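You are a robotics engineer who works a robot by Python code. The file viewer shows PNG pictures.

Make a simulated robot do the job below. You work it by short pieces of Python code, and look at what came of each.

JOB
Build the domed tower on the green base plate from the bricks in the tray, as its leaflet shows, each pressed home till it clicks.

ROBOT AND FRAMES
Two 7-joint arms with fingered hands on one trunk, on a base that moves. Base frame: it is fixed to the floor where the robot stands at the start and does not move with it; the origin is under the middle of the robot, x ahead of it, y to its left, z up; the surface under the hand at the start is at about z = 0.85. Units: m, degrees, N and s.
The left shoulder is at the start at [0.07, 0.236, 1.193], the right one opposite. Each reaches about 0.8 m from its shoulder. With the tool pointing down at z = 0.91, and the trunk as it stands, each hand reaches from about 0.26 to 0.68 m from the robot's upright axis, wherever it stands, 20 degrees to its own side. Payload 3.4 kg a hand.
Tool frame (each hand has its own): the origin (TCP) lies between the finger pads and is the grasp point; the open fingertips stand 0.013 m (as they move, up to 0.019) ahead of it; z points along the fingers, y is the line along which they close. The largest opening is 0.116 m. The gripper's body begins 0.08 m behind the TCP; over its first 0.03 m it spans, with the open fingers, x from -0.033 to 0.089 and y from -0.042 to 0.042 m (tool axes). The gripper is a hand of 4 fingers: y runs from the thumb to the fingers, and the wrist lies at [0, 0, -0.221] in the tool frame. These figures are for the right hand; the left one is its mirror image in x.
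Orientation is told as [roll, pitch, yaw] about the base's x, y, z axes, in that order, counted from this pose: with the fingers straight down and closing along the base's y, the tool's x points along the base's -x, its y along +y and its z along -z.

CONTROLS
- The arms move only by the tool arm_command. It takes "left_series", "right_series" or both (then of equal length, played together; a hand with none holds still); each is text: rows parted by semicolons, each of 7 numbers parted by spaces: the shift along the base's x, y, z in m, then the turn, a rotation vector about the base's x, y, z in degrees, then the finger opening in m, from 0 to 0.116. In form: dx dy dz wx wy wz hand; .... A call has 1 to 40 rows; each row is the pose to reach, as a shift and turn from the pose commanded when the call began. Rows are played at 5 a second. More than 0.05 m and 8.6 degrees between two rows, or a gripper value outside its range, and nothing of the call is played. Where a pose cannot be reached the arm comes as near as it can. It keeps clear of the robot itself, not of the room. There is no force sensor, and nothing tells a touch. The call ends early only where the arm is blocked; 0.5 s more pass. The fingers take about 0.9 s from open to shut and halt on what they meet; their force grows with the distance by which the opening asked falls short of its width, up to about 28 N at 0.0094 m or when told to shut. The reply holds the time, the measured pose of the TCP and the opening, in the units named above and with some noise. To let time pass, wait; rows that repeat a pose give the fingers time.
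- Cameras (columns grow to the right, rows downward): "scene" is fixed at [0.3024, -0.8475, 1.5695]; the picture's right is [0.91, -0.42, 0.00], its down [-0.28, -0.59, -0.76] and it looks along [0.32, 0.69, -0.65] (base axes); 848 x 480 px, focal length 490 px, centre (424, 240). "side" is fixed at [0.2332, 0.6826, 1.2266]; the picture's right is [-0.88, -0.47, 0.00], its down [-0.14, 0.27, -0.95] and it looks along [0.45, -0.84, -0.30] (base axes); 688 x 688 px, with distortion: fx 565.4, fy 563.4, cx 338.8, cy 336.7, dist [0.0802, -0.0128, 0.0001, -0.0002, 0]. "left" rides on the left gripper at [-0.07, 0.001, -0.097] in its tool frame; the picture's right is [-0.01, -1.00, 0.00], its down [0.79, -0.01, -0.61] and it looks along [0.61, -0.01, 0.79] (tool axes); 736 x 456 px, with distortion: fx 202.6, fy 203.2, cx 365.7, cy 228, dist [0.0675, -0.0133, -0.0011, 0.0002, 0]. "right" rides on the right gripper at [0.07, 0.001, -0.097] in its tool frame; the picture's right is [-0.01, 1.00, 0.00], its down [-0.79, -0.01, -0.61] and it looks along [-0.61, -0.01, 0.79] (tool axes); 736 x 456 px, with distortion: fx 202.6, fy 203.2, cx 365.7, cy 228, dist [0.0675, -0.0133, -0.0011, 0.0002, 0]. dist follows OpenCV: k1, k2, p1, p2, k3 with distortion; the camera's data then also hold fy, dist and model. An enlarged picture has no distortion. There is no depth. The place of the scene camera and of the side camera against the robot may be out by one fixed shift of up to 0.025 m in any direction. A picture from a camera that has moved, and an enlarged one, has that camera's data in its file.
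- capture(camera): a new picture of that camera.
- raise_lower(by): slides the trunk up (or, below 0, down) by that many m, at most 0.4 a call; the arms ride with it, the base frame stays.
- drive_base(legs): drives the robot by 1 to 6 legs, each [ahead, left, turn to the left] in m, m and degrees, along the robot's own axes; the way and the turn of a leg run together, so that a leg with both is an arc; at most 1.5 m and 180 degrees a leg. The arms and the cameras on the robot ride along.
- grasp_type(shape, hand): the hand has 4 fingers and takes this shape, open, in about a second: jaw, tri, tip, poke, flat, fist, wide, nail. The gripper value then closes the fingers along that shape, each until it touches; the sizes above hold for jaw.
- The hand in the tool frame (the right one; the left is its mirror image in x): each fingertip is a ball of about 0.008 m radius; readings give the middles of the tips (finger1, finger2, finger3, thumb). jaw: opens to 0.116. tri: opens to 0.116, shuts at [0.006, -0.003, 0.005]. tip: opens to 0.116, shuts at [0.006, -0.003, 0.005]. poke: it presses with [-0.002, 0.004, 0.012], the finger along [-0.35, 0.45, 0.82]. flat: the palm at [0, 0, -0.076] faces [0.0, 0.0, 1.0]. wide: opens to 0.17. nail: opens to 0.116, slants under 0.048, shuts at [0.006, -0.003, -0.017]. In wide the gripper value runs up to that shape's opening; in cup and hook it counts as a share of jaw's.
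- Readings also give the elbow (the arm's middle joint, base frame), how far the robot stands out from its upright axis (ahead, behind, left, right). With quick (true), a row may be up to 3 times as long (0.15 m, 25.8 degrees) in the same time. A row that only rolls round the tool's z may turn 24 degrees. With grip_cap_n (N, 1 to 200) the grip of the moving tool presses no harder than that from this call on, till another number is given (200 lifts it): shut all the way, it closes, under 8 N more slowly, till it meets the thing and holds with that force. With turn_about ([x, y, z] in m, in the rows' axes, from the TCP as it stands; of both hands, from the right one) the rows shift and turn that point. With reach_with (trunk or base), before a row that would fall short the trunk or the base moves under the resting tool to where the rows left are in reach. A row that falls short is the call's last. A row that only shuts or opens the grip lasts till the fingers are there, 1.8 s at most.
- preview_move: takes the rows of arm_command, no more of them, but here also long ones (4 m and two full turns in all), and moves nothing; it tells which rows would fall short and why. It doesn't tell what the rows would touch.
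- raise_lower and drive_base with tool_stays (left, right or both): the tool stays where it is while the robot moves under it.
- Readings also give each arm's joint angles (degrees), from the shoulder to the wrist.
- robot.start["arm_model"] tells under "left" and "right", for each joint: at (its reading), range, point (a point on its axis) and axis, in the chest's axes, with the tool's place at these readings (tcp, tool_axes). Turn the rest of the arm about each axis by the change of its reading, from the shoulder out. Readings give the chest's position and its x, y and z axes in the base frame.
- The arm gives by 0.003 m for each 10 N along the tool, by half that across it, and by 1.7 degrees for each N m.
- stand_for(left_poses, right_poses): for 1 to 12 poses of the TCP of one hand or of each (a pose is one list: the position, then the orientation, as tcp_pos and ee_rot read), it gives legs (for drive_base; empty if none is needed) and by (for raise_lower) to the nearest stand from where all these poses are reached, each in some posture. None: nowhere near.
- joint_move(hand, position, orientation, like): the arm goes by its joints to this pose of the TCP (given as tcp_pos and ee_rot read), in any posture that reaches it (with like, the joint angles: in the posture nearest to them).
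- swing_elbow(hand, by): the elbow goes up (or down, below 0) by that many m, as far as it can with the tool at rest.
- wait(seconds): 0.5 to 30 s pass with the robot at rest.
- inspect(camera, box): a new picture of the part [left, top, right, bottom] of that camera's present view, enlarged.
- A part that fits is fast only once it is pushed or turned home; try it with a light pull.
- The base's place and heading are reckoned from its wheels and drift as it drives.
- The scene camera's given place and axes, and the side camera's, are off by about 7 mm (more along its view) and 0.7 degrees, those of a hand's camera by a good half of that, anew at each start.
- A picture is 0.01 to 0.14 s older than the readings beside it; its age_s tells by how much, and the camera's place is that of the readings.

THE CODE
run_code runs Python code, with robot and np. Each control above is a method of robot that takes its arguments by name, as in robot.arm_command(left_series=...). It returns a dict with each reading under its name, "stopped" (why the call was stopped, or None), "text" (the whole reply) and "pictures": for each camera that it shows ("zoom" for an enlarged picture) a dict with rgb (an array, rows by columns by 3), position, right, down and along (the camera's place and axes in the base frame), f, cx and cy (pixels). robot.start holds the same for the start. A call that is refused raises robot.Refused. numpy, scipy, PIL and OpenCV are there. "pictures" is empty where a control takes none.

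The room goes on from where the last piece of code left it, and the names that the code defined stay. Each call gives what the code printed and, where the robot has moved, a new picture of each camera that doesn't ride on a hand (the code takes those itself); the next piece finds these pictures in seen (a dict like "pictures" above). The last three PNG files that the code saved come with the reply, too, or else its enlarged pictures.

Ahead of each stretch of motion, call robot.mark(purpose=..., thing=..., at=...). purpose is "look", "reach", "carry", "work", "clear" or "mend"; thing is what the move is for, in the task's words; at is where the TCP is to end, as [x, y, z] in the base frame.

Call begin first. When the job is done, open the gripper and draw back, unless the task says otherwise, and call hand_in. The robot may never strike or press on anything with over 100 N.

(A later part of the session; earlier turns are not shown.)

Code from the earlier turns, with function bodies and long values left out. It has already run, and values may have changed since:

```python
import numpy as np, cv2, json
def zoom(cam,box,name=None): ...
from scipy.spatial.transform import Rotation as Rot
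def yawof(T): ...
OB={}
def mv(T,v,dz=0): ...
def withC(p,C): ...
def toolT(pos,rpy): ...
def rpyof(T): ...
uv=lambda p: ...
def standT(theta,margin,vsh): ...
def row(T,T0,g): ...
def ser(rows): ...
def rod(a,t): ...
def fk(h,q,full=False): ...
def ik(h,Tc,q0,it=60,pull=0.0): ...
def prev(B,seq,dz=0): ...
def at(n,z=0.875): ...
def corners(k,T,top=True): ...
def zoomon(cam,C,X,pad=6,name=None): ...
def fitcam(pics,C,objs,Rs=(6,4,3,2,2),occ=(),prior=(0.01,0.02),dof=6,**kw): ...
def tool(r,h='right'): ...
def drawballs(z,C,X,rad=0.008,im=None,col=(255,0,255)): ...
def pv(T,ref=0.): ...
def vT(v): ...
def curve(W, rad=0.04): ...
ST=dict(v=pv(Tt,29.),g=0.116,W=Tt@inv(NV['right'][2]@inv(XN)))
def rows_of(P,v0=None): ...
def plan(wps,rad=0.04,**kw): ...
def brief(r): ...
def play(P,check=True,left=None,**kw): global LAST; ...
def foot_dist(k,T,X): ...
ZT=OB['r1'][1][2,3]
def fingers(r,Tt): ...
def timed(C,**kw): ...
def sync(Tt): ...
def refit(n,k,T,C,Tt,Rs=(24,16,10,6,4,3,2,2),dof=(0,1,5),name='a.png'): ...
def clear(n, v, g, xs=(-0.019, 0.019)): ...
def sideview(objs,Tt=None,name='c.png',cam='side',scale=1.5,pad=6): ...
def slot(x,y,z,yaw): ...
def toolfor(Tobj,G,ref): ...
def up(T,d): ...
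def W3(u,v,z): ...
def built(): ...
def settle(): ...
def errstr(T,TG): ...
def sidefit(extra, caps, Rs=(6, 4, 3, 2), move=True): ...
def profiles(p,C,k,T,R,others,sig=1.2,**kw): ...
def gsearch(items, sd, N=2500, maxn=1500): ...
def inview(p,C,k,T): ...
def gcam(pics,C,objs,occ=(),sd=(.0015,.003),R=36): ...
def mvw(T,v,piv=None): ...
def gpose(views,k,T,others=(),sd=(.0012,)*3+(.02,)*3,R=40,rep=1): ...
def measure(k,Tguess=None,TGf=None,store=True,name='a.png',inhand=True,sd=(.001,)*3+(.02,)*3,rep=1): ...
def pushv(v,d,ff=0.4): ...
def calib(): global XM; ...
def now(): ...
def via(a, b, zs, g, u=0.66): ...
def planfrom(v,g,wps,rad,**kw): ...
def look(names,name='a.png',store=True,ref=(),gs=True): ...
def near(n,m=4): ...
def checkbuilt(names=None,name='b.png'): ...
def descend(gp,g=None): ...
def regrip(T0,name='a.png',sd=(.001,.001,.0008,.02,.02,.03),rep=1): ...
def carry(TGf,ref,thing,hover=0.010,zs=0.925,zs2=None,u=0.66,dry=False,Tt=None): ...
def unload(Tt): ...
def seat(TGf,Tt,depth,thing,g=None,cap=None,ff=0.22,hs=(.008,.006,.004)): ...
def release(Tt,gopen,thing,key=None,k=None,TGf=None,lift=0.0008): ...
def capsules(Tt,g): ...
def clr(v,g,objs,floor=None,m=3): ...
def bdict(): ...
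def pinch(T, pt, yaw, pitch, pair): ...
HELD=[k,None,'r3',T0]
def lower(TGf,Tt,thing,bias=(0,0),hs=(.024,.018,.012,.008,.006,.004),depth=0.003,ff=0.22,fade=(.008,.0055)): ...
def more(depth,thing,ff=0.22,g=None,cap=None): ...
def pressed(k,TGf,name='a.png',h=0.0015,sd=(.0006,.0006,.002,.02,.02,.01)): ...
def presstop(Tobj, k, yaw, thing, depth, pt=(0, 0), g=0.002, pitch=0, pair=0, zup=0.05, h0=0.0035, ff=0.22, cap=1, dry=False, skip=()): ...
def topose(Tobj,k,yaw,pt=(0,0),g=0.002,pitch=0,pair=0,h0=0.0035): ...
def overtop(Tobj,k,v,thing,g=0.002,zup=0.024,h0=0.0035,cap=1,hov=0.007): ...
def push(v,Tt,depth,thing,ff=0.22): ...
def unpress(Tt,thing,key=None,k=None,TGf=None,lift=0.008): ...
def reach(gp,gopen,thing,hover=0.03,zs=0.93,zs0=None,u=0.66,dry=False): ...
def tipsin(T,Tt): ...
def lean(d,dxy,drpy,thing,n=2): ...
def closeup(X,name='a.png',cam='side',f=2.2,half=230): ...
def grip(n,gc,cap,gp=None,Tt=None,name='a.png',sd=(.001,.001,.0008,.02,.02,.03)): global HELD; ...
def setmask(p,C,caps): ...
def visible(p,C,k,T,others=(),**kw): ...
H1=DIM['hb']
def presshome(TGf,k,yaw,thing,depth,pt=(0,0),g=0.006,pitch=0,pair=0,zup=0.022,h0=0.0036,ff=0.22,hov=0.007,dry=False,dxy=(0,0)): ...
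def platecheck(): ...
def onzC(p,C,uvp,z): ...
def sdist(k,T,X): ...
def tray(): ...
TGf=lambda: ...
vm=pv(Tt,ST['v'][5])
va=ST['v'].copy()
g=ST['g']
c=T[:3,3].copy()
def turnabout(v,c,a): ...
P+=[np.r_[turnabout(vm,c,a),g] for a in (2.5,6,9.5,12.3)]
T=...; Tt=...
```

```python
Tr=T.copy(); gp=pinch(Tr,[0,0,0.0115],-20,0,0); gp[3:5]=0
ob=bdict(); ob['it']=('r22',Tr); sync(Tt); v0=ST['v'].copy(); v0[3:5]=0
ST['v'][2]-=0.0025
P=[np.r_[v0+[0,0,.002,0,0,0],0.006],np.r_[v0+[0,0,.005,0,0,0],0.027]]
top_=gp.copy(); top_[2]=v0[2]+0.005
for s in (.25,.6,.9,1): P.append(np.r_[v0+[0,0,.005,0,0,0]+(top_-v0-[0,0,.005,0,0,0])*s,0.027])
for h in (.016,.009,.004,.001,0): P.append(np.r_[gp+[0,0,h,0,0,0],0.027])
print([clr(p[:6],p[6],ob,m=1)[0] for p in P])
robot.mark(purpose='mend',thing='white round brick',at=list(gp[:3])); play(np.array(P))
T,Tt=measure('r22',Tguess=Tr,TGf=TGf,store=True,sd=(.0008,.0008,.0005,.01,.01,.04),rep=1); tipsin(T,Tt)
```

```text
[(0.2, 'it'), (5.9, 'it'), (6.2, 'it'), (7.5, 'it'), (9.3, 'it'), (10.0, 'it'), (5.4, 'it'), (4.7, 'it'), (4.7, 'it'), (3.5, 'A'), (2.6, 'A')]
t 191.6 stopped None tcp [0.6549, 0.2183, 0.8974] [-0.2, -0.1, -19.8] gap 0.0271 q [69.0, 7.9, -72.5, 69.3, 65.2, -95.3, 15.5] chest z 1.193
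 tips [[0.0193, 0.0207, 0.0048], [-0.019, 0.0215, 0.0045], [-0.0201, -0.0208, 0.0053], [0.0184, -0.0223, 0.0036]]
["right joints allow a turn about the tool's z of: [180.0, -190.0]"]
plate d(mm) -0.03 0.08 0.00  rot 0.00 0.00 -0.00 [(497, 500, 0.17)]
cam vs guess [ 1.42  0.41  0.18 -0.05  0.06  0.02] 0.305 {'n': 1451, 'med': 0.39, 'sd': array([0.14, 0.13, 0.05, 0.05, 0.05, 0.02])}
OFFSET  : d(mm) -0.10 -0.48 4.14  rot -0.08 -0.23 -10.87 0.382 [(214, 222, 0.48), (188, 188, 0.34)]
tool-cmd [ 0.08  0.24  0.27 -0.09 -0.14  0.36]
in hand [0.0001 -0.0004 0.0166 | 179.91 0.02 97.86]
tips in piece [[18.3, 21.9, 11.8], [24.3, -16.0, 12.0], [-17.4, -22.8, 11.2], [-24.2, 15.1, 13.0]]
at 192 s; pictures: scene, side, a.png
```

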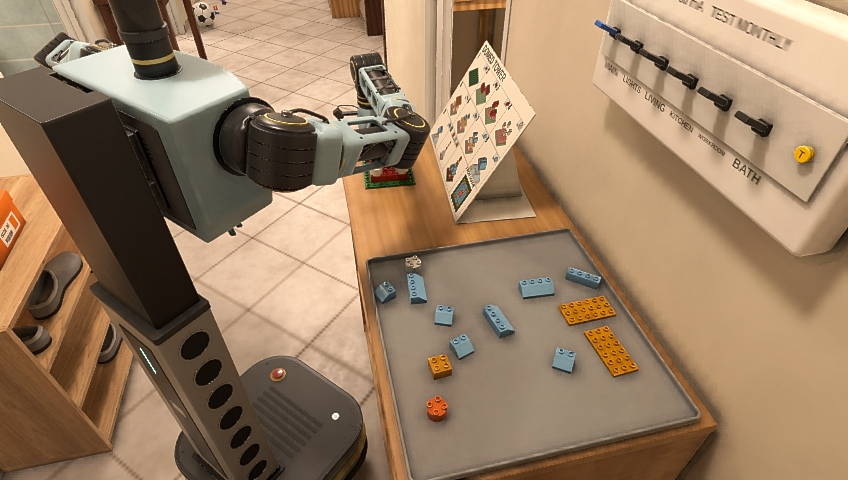

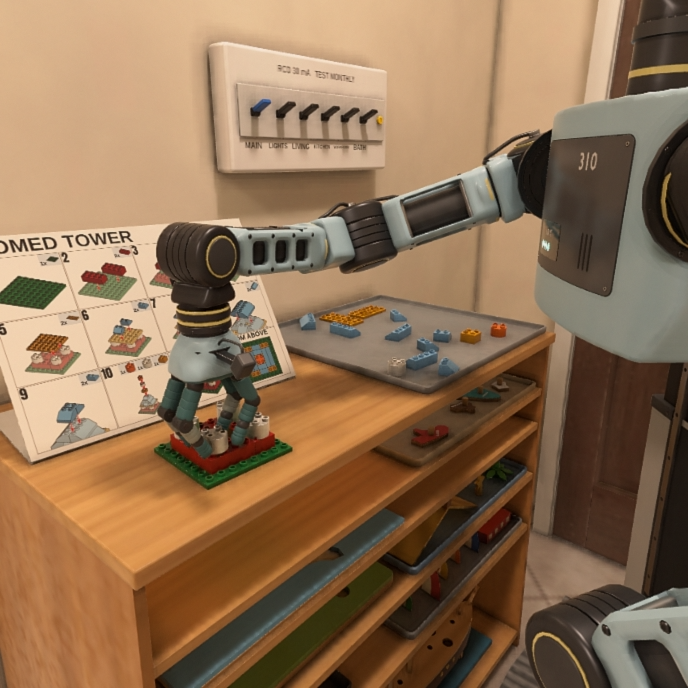

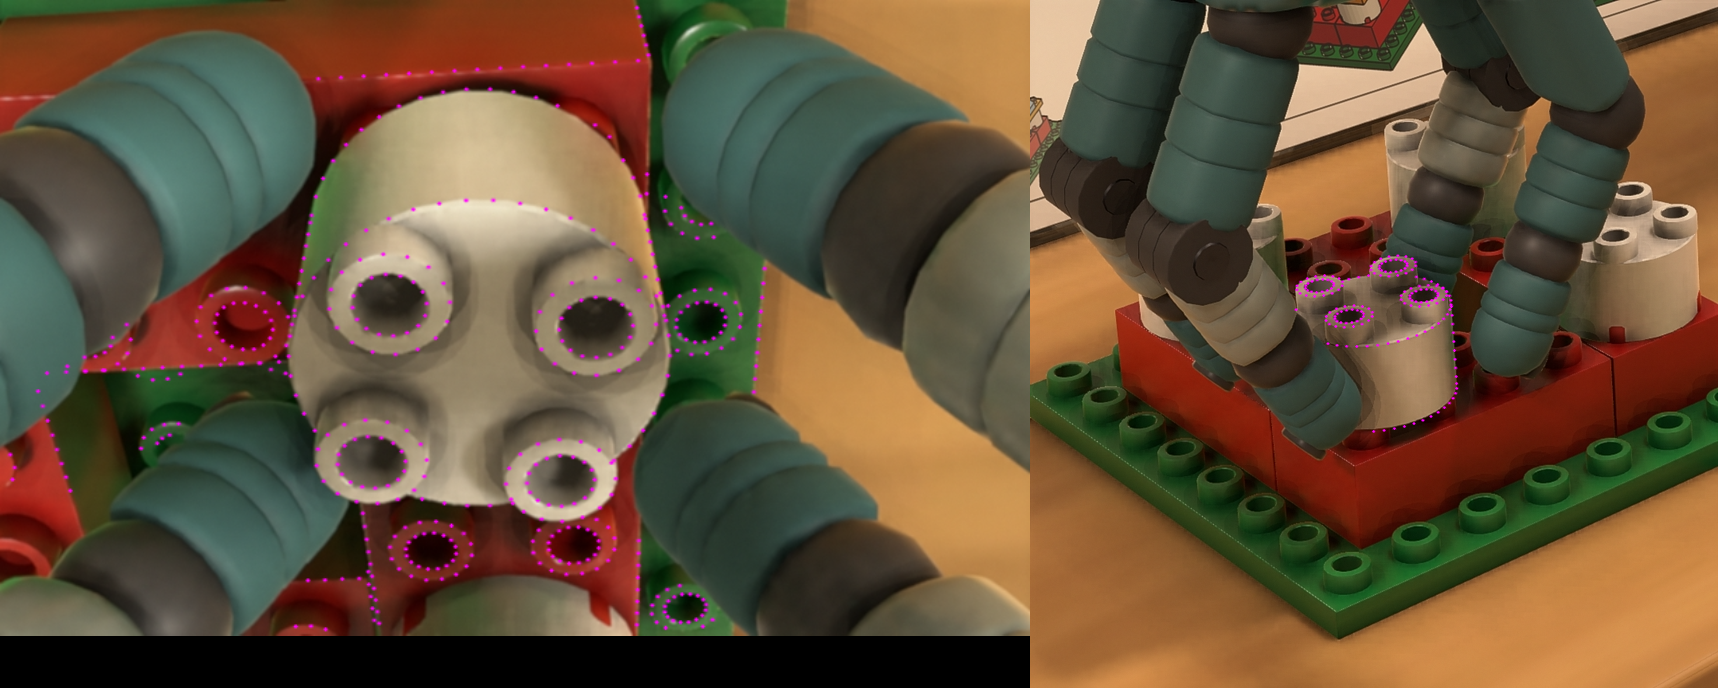

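```python
Tr=T.copy(); sync(Tt)
play([np.r_[ST['v'],0.007]],check=False,grip_cap_n=4)
T,Tt=measure('r22',Tguess=up(Tr,0.0005),TGf=TGf,store=False,sd=(.0008,.0008,.0008,.02,.02,.08),rep=2); tipsin(T,Tt)
```

```text
t 193.0 stopped None tcp [0.6548, 0.2182, 0.8973] [-0.3, -0.1, -19.8] gap 0.009 q [68.9, 7.9, -72.5, 69.3, 65.2, -95.3, 15.5] chest z 1.193
 tips [[0.0198, 0.009, 0.0018], [-0.0185, 0.012, 0.004], [-0.0182, -0.0084, 0.0029], [0.0197, -0.0097, 0.0044]]
["right joints allow a turn about the tool's z of: [180.0, -190.0]"]
plate d(mm) -0.04 0.08 0.00  rot 0.00 0.00 0.00 [(497, 500, 0.17)]
cam vs guess [ 1.33  0.35  0.2  -0.03  0.1   0.03] 0.31 {'n': 1009, 'med': 0.37, 'sd': array([0.17, 0.18, 0.06, 0.06, 0.06, 0.03])}
OFFSET  : d(mm) 0.47 0.97 5.20  rot -0.12 -0.42 -23.65 0.353 [(165, 176, 0.39), (117, 125, 0.33)]
tool-cmd [-0.21 -0.1  -0.19  0.03  0.04  0.01]
in hand [-0.0005 0.0012 0.0153 | 179.69 -0.01 110.66]
tips in piece [[0.1, 21.7, 13.6], [16.4, -13.1, 11.2], [-2.8, -20.0, 12.3], [-17.4, 15.0, 11.0]]
at 193 s; pictures: scene, side, a.png
```

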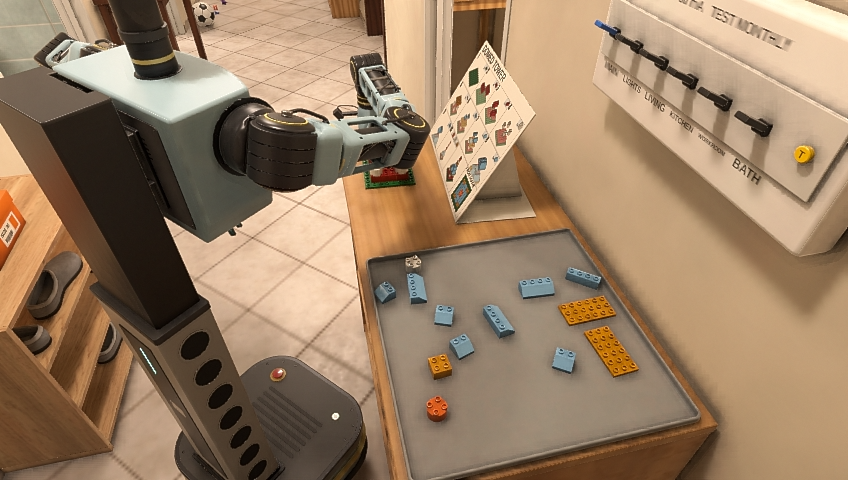

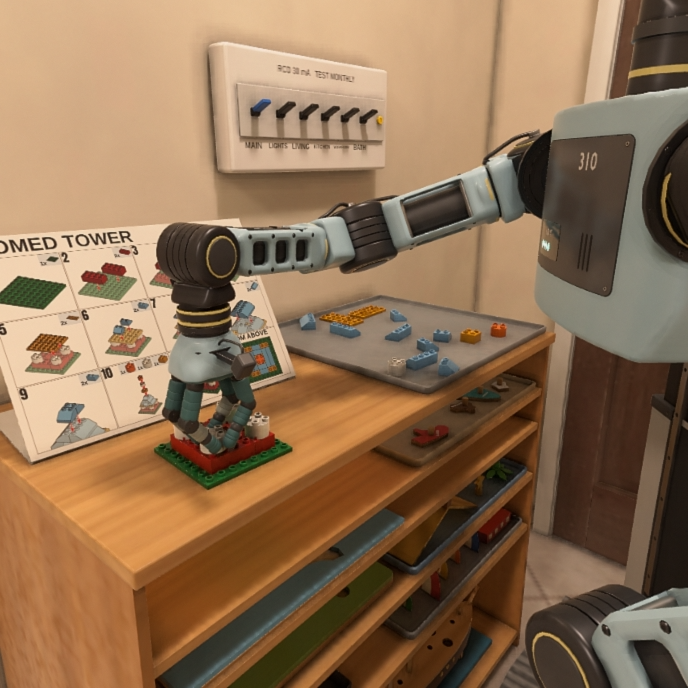

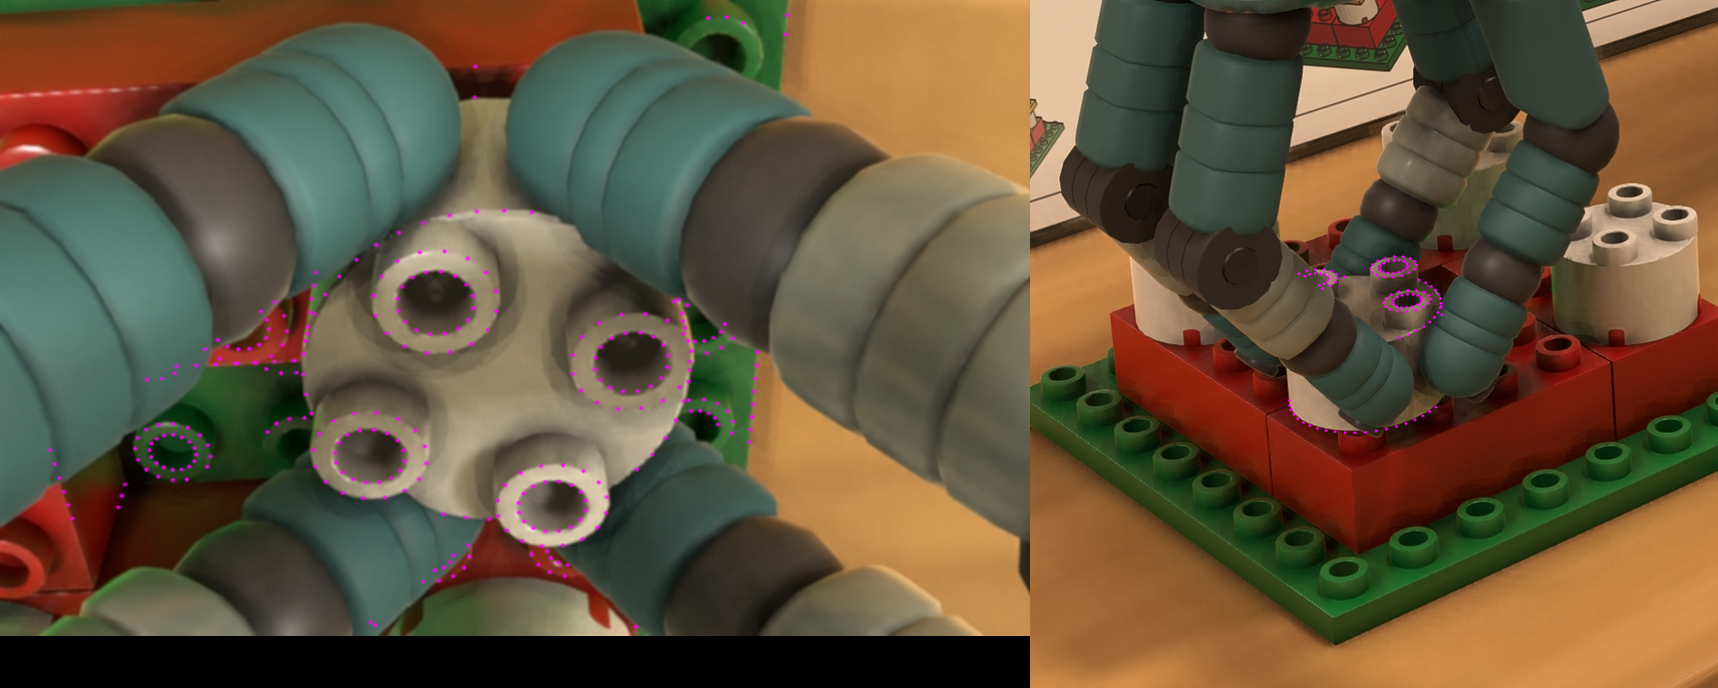

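```python
sync(Tt); vs=toolfor(TGf(),HELD[1],ST['v'][5]); v0=ST['v'].copy(); g=ST['g']; vh=vs+[0,0,.0062,0,0,0]
P=[np.r_[v0+(vh-v0)*s+[0,0,.0008*(s<1),0,0,0],g] for s in (.15,.48,.82,1)]+[np.r_[vs+[0,0,d,0,0,0],g] for d in (.005,.0035,.002)]
print(vs,[clr(p[:6],p[6],bdict(),m=1)[0] for p in P])
robot.mark(purpose='mend',thing='white round brick',at=list(vs[:3]+[0,0,.0036])); play(np.array(P))
T,Tt=pressed('r22',TGf,h=0.0036,sd=(.0006,.0006,.001,.02,.02,.05))
```

```text
[0.6485 0.219  0.8912 0.1211 0.2813 4.0207] [(3.0, 'D'), (3.3, 'D'), (3.6, 'D'), (2.9, 'D'), (1.7, 'D'), (0.2, 'D'), (-1.3, 'D')]
t 194.7 stopped None tcp [0.6537, 0.2173, 0.8951] [0.1, 0.2, 4.0] gap 0.009 q [70.4, 8.7, -75.3, 69.3, 68.0, -93.3, -7.8] chest z 1.1944
 tips [[0.0198, 0.009, 0.0018], [-0.0185, 0.012, 0.004], [-0.0189, -0.0074, 0.0034], [0.0181, -0.01, 0.0031]]
["right joints allow a turn about the tool's z of: [200.0, -160.0]"]
plate d(mm) 0.30 0.36 0.00  rot 0.00 0.00 -0.30 [(497, 500, 0.16)]
  plate pose updated
cam vs guess [-0.74  1.17  0.76  0.07  0.15  0.03] 0.326 {'n': 1178, 'med': 0.33, 'sd': array([0.15, 0.11, 0.05, 0.04, 0.06, 0.04])}
OFFSET  : d(mm) 0.17 0.00 3.49  rot -0.05 0.14 -0.03 0.394 [(160, 171, 0.35), (64, 67, 0.3)]
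tool-cmd [0.93 0.34 1.21 0.03 0.07 0.09]
in hand [-0.0004 0.0012 0.0150 | 179.76 -0.07 111.07]
[[-0.0, 21.6, 13.3], [16.6, -13.0, 11.0], [-1.4, -20.4, 11.5], [-17.1, 13.2, 12.0]]
at 195 s; pictures: scene, side, a.png
```

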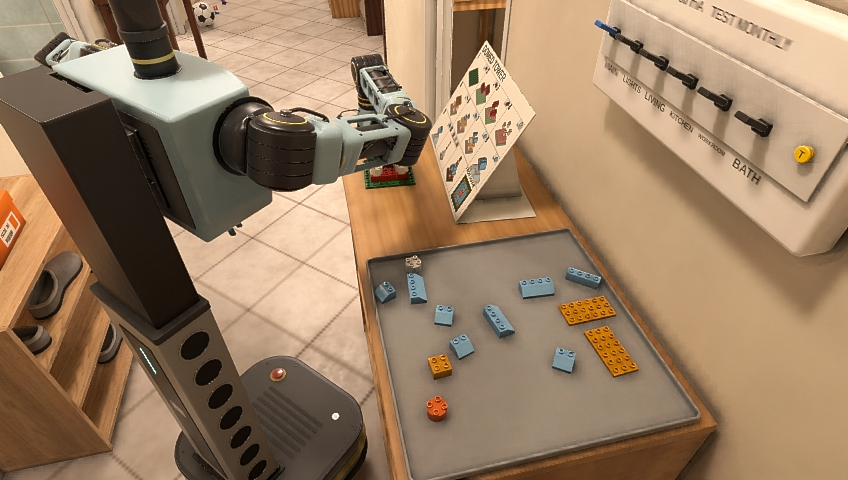

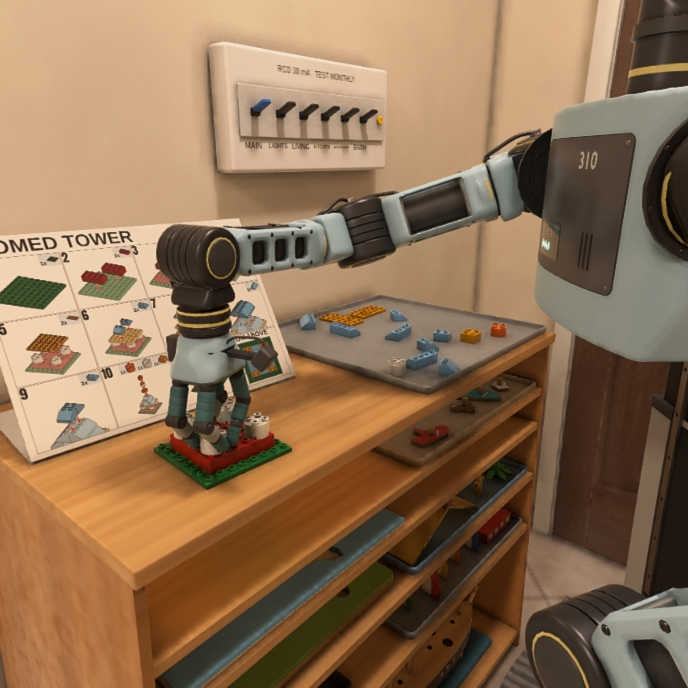

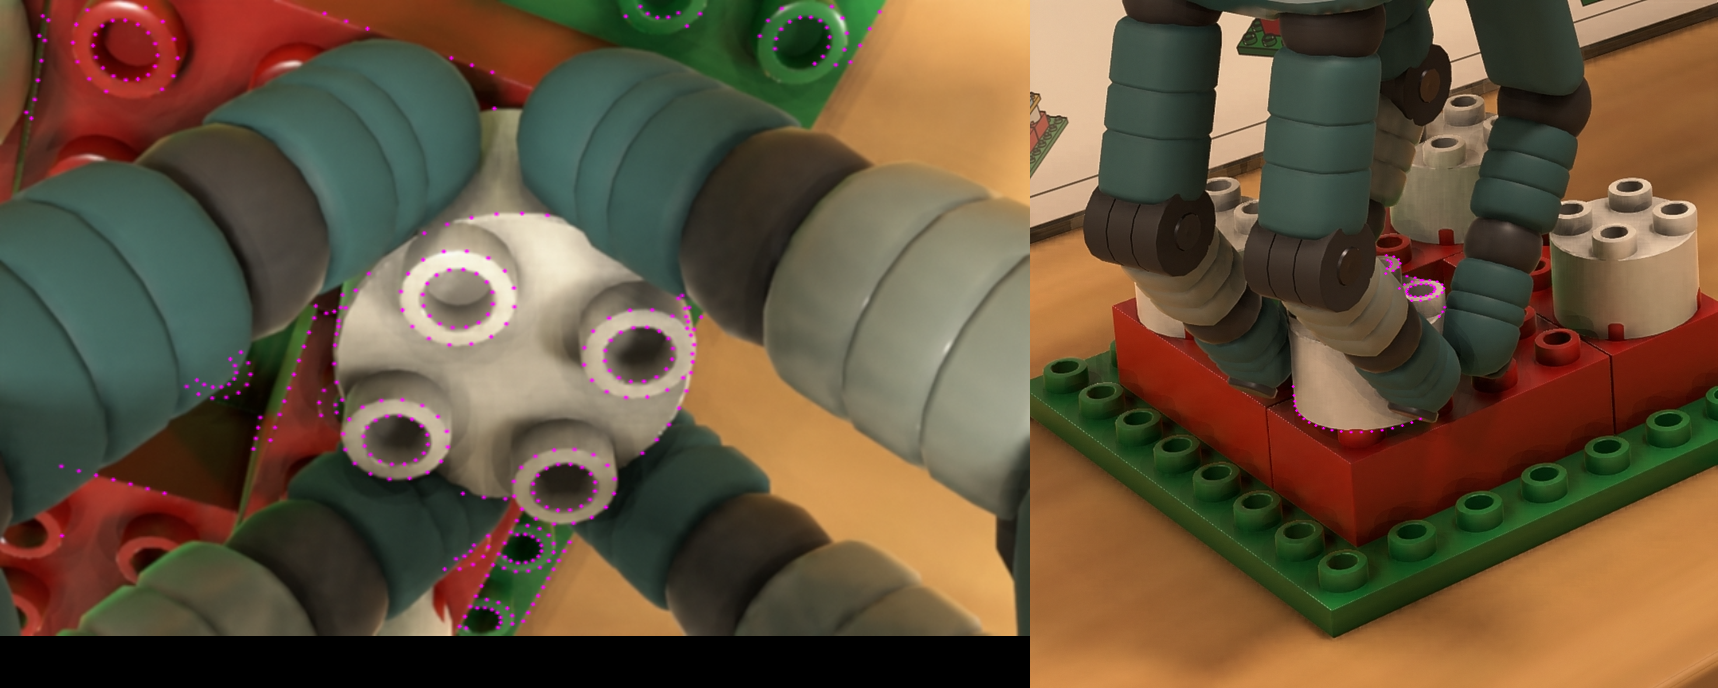

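```python
robot.mark(purpose='clear',thing='white round brick',at=list(ST['v'][:3]))
play([np.r_[ST['v'],0.024]],check=False)
T,Tt=pressed('r22',TGf,h=0.0036,sd=(.0006,.0006,.001,.02,.02,.08))
```

```text
t 196.0 stopped None tcp [0.6542, 0.2159, 0.8926] [0.0, 0.3, 4.0] gap 0.0261 q [70.3, 8.8, -75.3, 69.3, 67.9, -93.3, -7.8] chest z 1.1943
 tips [[0.0193, 0.0203, 0.0048], [-0.0194, 0.0195, 0.0048], [-0.0189, -0.0213, 0.0047], [0.0189, -0.0215, 0.0042]]
["right joints allow a turn about the tool's z of: [200.0, -160.0]"]
plate d(mm) -0.30 -0.31 0.00  rot 0.00 0.00 0.22 [(498, 501, 0.16)]
  plate pose updated
cam vs guess [ 0.84  0.88 -0.17  0.09  0.14  0.05] 0.303 {'n': 1432, 'med': 0.35, 'sd': array([0.15, 0.11, 0.05, 0.04, 0.06, 0.03])}
OFFSET  : d(mm) 0.18 -0.04 3.30  rot 0.31 0.19 -0.02 0.419 [(213, 219, 0.38), (98, 100, 0.31)]
tool-cmd [ 0.61 -0.34 -0.35 -0.01  0.09  0.06]
in hand [-0.0002 0.0016 0.0137 | 179.81 0.34 110.81]
[[10.6, 24.8, 8.9], [23.6, -11.6, 8.7], [-14.7, -25.6, 9.0], [-28.3, 9.6, 9.7]]
at 196 s; pictures: scene, side, a.png
```

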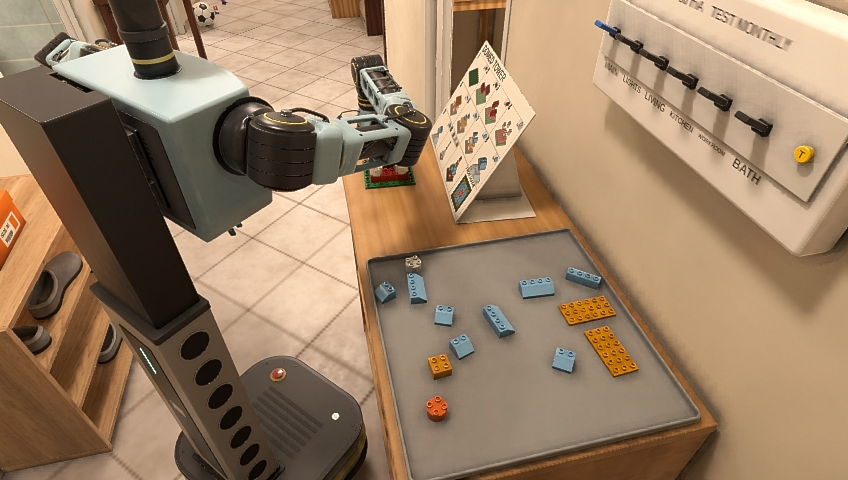

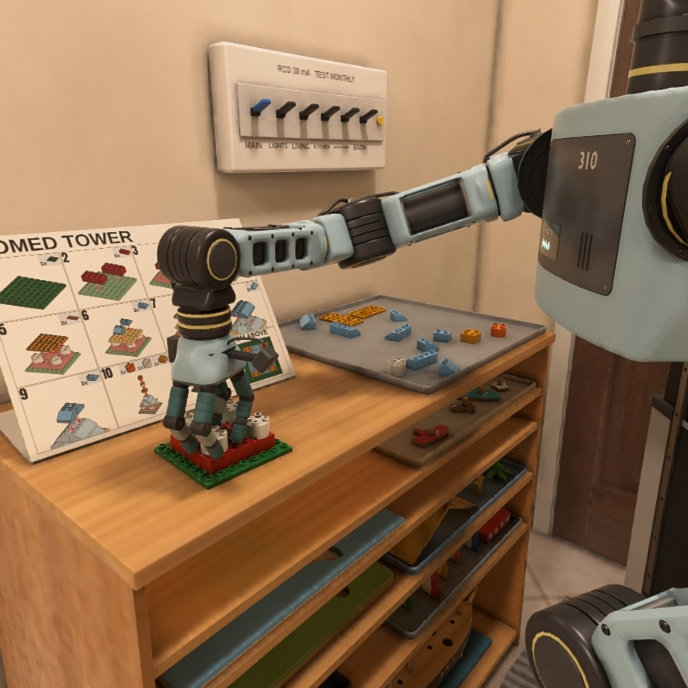

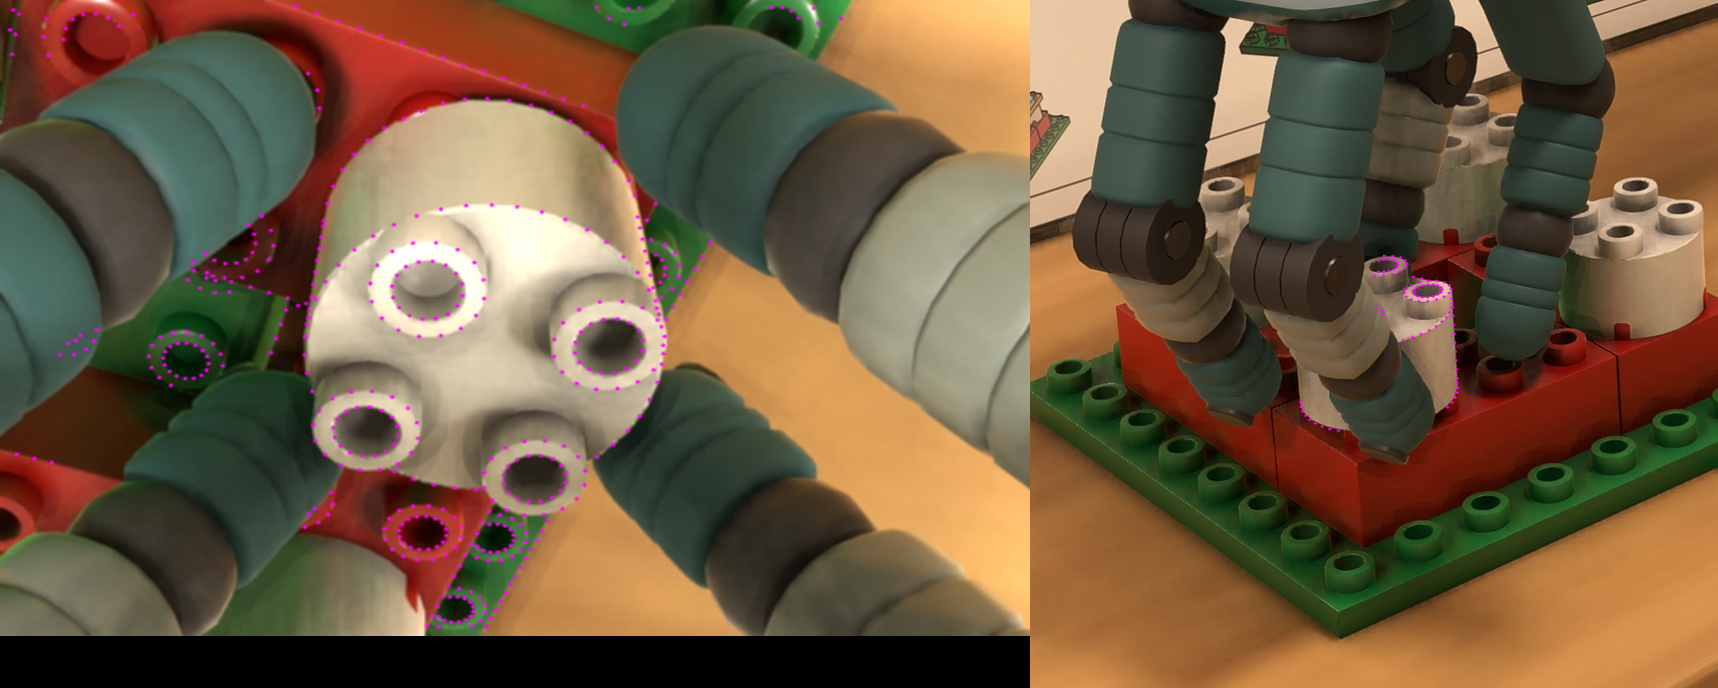

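```python
sync(Tt)
presshome(TGf,'r22',yawof(OB['base'][1]),'white round brick',0.0175,pair=1,dxy=(-0.5,1.0),zup=0.025)
T,Tt=pressed('r22',TGf,h=0.0005,sd=(.0006,.0006,.002,.04,.04,.02))
```

```text
way (3.9, 'it') others when home [(6.9, 'W2'), (15.7, 'D')]
t 199.5 stopped None tcp [0.674, 0.2157, 0.908] [-0.2, 0.4, -16.8] gap 0.0096 q [70.8, 7.4, -71.6, 64.1, 66.5, -95.3, 8.2] chest z 1.1957
 tips [[0.0193, 0.0098, 0.004], [-0.0186, 0.01, 0.0043], [-0.0199, -0.01, 0.004], [0.0184, -0.0122, 0.0045]]
["right joints allow a turn about the tool's z of: [170.0, -180.0]"]
plate d(mm) 0.10 1.26 0.00  rot 0.00 0.00 -0.44 [(494, 499, 0.15)]
  plate pose updated
cam vs guess [ 0.61  0.57  0.18 -0.04  0.1   0.03] 0.385 {'n': 1307, 'med': 0.54, 'sd': array([0.16, 0.13, 0.05, 0.05, 0.06, 0.03])}
OFFSET  : d(mm) 0.05 0.14 0.03  rot 0.28 -0.19 -0.15 0.417 [(106, 110, 0.62), (104, 104, 0.39)]
tool-cmd [-2.53 -0.36  9.55 -0.05  0.47  0.13]
in hand [0.0183 -0.0009 0.0320 | 179.34 0.33 90.71]
[[10.8, 0.8, 27.9], [11.5, -37.1, 27.2], [-8.5, -38.6, 27.6], [-11.2, -0.4, 27.5]]
at 200 s; pictures: scene, side, a.png
```

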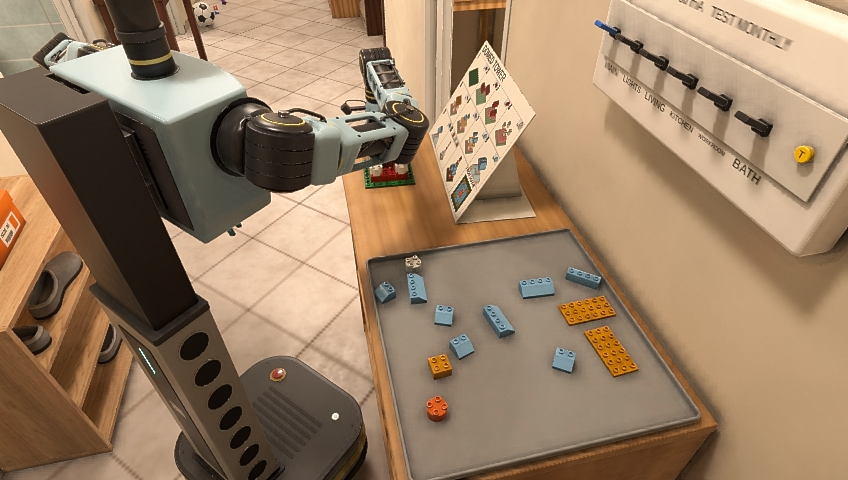

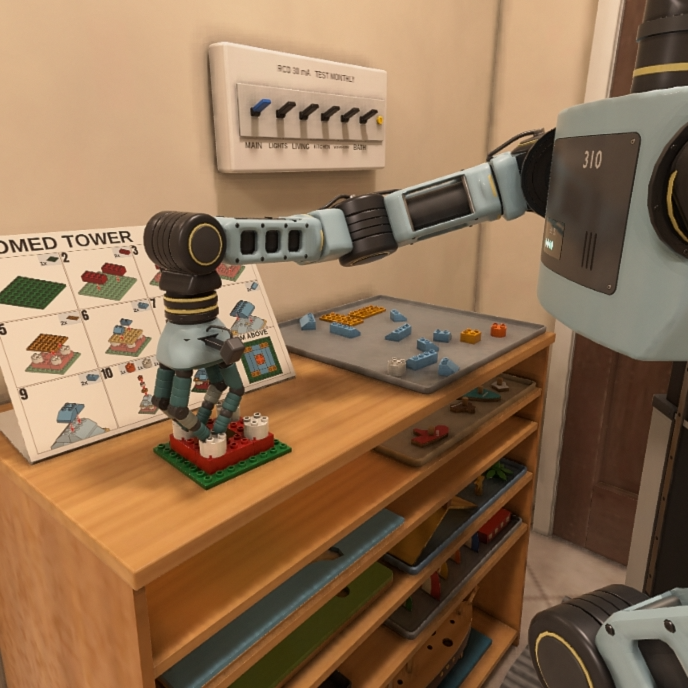

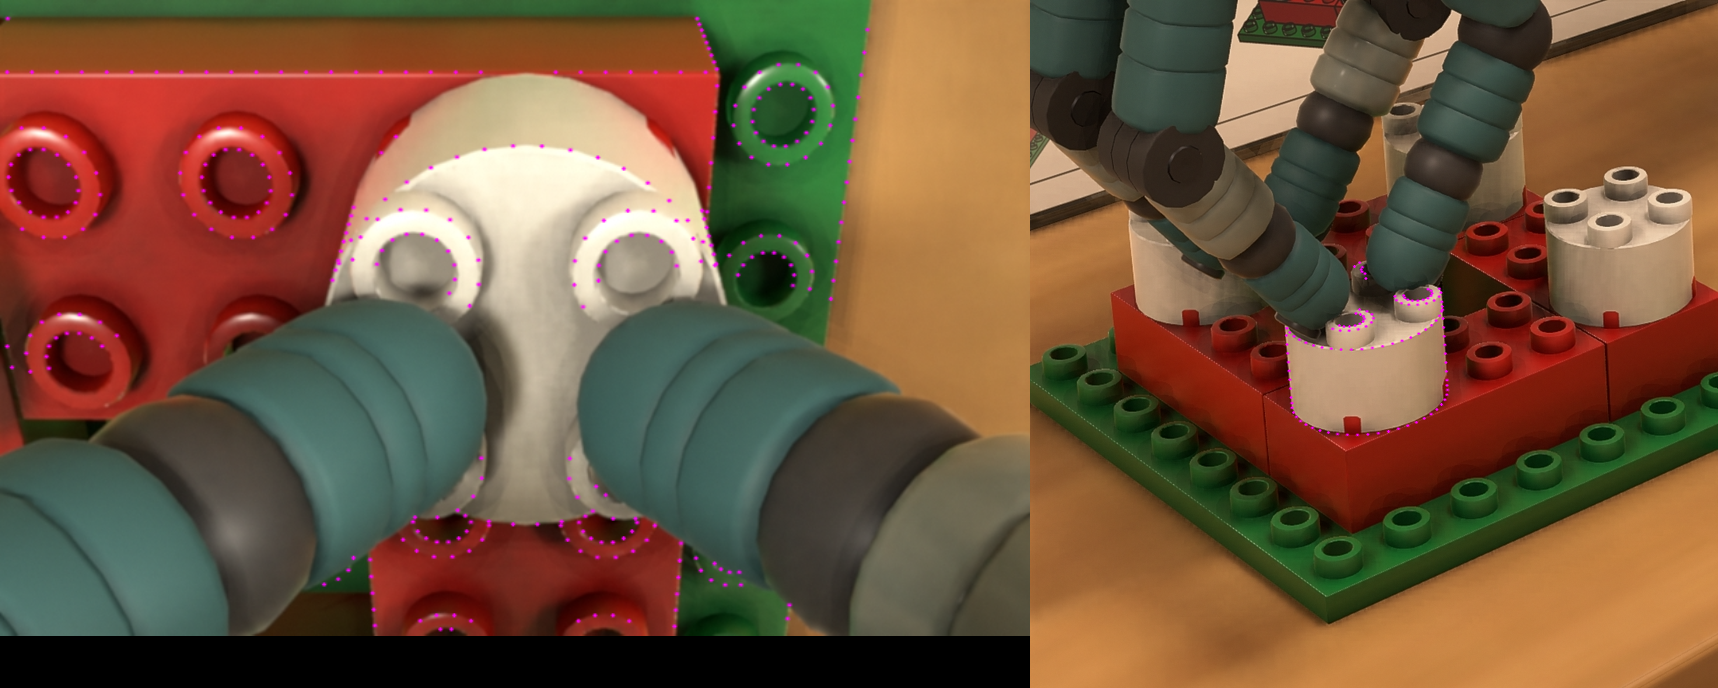

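```python
unpress(Tt,'','W4','r22',TGf)
z=zoom('side',[5,320,120,400],'a.png')
for n in ('p1','p2'): print(n,uv(OB[n][1][:3,3]),yawof(OB[n][1]),OB[n][1][2,3]-ZT)
T=OB['p1'][1]
for g in (0.052,0.054,0.056):
  for dx in (0,-0.003):
    gp=pinch(T,[dx,0,0.009],yawof(T),0,0); print(g,dx,clr(gp,g,tray(),floor=ZT,m=5))
calib()
```

```text
p1 [ 0.8961 -0.2326] -11.097905824601995 0.0
p2 [ 0.8933 -0.3253] -99.12867072063733 0.0
0.052 0 [(0.2, 'floor'), (2.6, 'p2'), (2.7, 'p1'), (13.2, 'L4'), (19.5, 'L3')]
0.052 -0.003 [(0.2, 'floor'), (2.4, 'p2'), (2.7, 'p1'), (15.0, 'L4'), (17.3, 'L3')]
0.054 0 [(0.2, 'floor'), (1.9, 'p2'), (3.7, 'p1'), (12.8, 'L4'), (19.0, 'L3')]
0.054 -0.003 [(0.2, 'floor'), (1.6, 'p2'), (3.7, 'p1'), (14.7, 'L4'), (16.7, 'L3')]
0.056 0 [(0.3, 'floor'), (1.0, 'p2'), (4.6, 'p1'), (12.4, 'L4'), (18.5, 'L3')]
0.056 -0.003 [(0.3, 'floor'), (0.6, 'p2'), (4.6, 'p1'), (14.2, 'L4'), (16.2, 'L3')]
W [-0.0058 0.0002 -0.0001 | -0.01 -0.01 0.07] XM [0.0674 -0.0005 -0.0923 | -37.45 -0.17 90.60]
[[-0.7 -0.8  0.5 -0.1 -0.  -0.1]
 [-0.6 -0.2 -0.5 -0.1  0.   0. ]
 [-0.3 -0.2  0.3 -0.1  0.1  0.1]
 [ 2.  -0.4 -0.3  0.1 -0.  -0.1]
 [-0.2 -0.3 -0.8 -0.   0.  -0. ]
 [ 0.3 -0.6 -0.8 -0.1  0.2  0.1]
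 [-0.4  1.   0.3 -0.  -0.1 -0. ]
 [-1.2 -0.   0.   0.   0.   0. ]]
at 200 s; pictures: a.png
```

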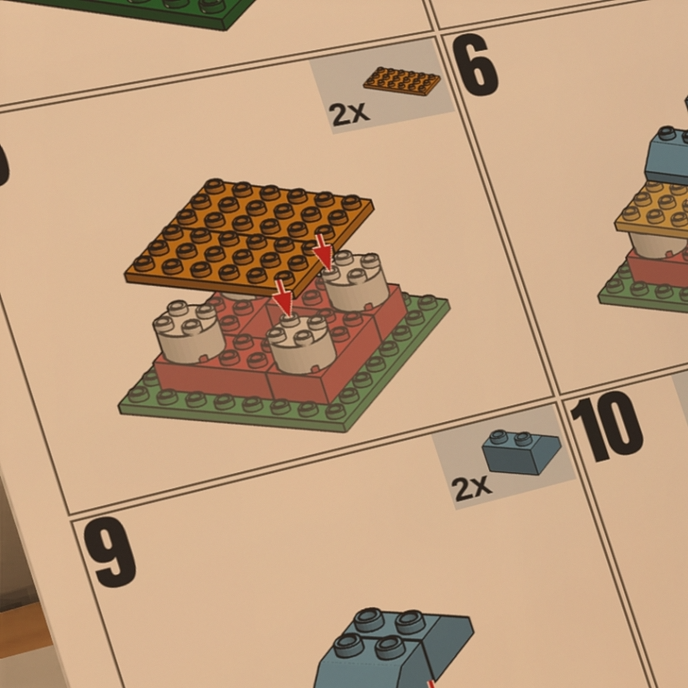

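```python
T=OB['p1'][1]; gp=pinch(T,[0,0,0.009],yawof(T),0,0); print(gp)
reach(gp,0.052,'yellow plate',hover=0.010,zs=0.925,zs0=0.945,u=0.64)
Z,C,Cn,Tt=look(near('p1'))
tipsin(OB['p1'][1],Tt)
```

```text
[  0.8225  -0.4249   0.8693   0.       0.     -11.0979]
rows 23 clear (7.3, 'p2')
t 206.0 stopped None tcp [0.8277, -0.4264, 0.8794] [-0.1, -0.1, -11.6] gap 0.051 q [46.8, 88.9, -63.8, 66.3, 96.1, -74.0, -73.1] chest z 1.1939
 tips [[0.0188, 0.0339, 0.005], [-0.0191, 0.0348, 0.0053], [-0.0187, -0.0342, 0.0042], [0.0193, -0.0332, 0.0056]]
["right joints allow a turn about the tool's z of: [240.0, -90.0]"]
cam vs guess [-0.27  1.07 -0.64  0.11  0.03  0.01] 0.337 {'n': 2327, 'med': 0.31, 'sd': array([0.08, 0.11, 0.05, 0.05, 0.03, 0.02])}
tool-cmd [-0.67 -0.05 -0.08 -0.07  0.1  -0.42]
tips in piece [[-19.2, 33.9, 18.7], [18.7, 34.5, 18.3], [17.8, -34.5, 19.5], [-20.2, -33.2, 18.2]]
at 206 s; pictures: scene, side, a.png
```

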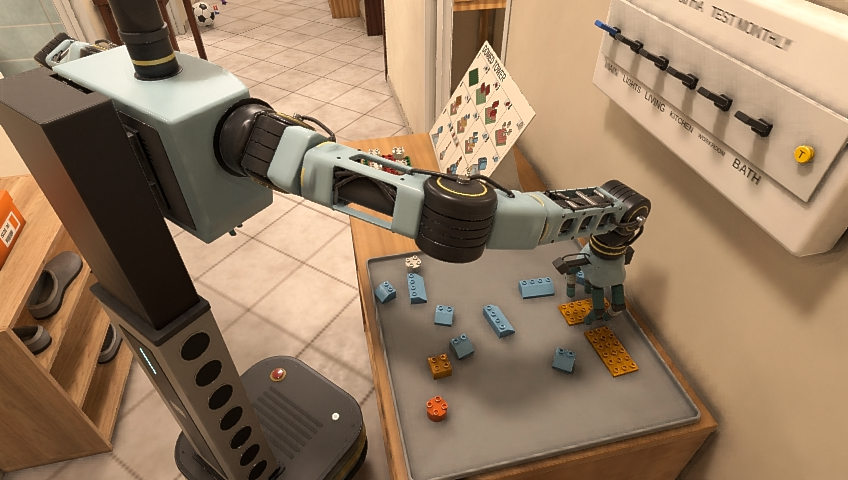

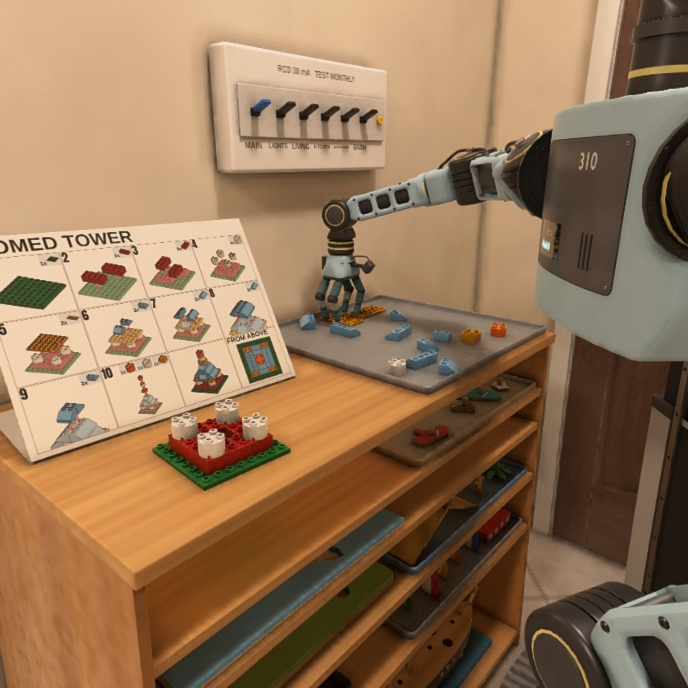

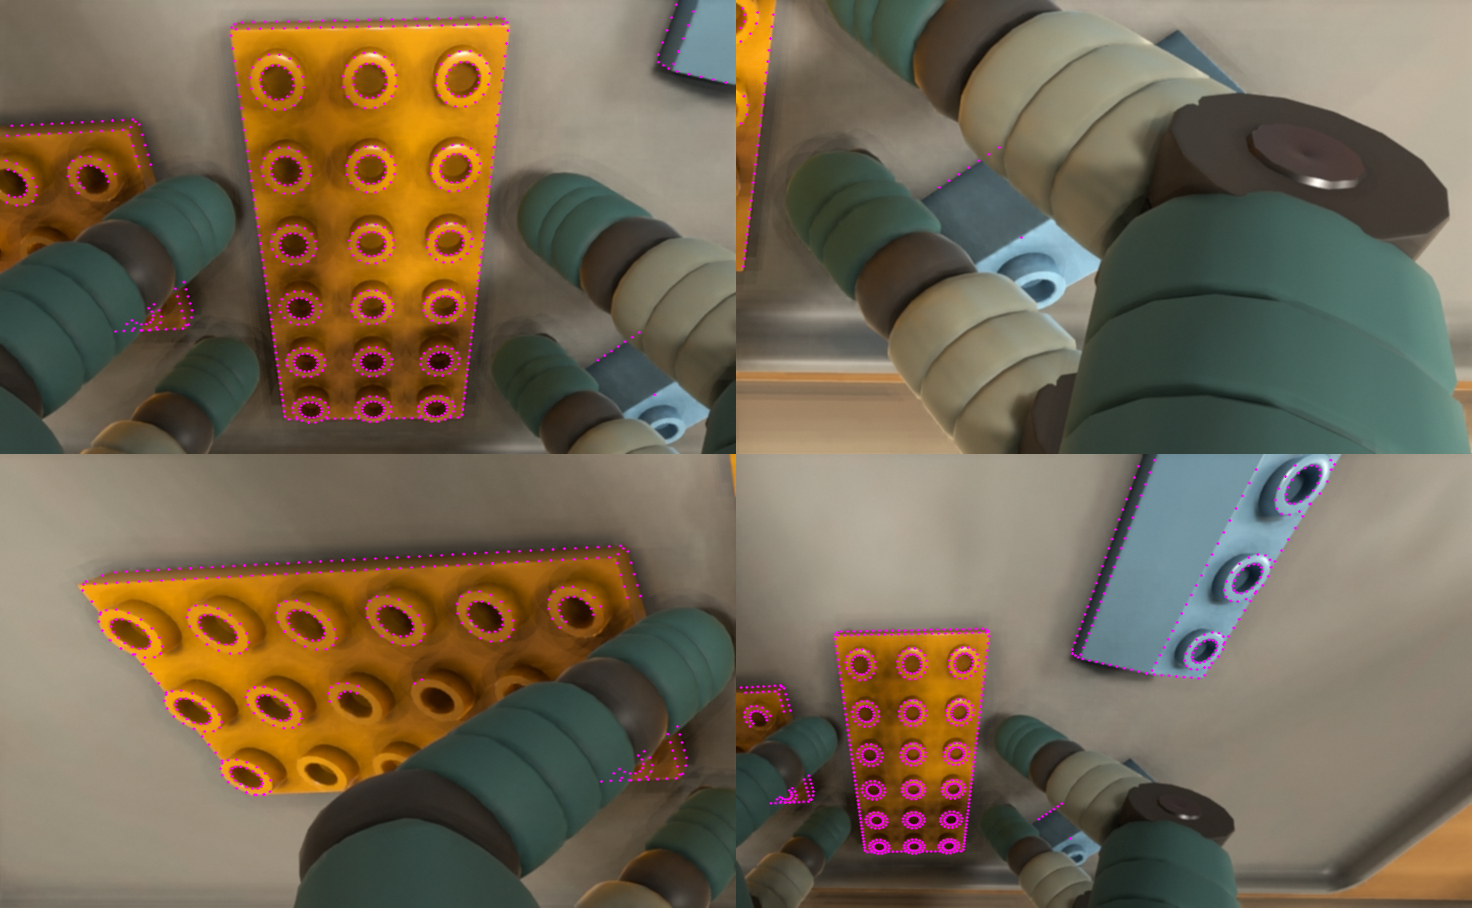

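```python
checkbuilt(names=['W4'],name=None)
sync(Tt); g=ST['g']
P=[np.r_[gp+[0,0,h,0,0,0],g] for h in (.007,.003,0,-.002)]+[np.r_[pushv(gp,0.0035,0.22),g]]
robot.mark(purpose='reach',thing='yellow plate',at=list(gp[:3])); play(np.array(P))
Z,C,Cn,Tt=look(near('p1'),store=False)
tipsin(OB['p1'][1],Tt)
```

```text
plate d(mm) 0.29 1.38 -0.11  rot -0.00 0.00 -0.41 [(774, 780, 0.12)]
W4 height error mm -0.13 0.41 [(192, 194, 0.25)]
t 207.2 stopped None tcp [0.8277, -0.4269, 0.8677] [0.1, -0.1, -11.1] gap 0.0514 q [45.9, 87.6, -64.2, 64.7, 96.6, -72.7, -74.4] chest z 1.194
 tips [[0.0188, 0.0339, 0.005], [-0.0191, 0.0348, 0.0053], [-0.0187, -0.0342, 0.0042], [0.0193, -0.0332, 0.0056]]
["right joints allow a turn about the tool's z of: [240.0, -90.0]"]
cam vs guess [-0.25  0.55  0.65  0.13  0.02 -0.12] 0.332 {'n': 2330, 'med': 0.31, 'sd': array([0.07, 0.1 , 0.04, 0.05, 0.03, 0.02])}
tool-cmd [-0.88  0.01  2.39  0.06  0.17  0.05]
tips in piece [[-19.0, 33.5, 7.8], [18.9, 34.4, 7.4], [18.6, -34.6, 8.4], [-19.4, -33.6, 7.1]]
at 207 s; pictures: scene, side, a.png
```

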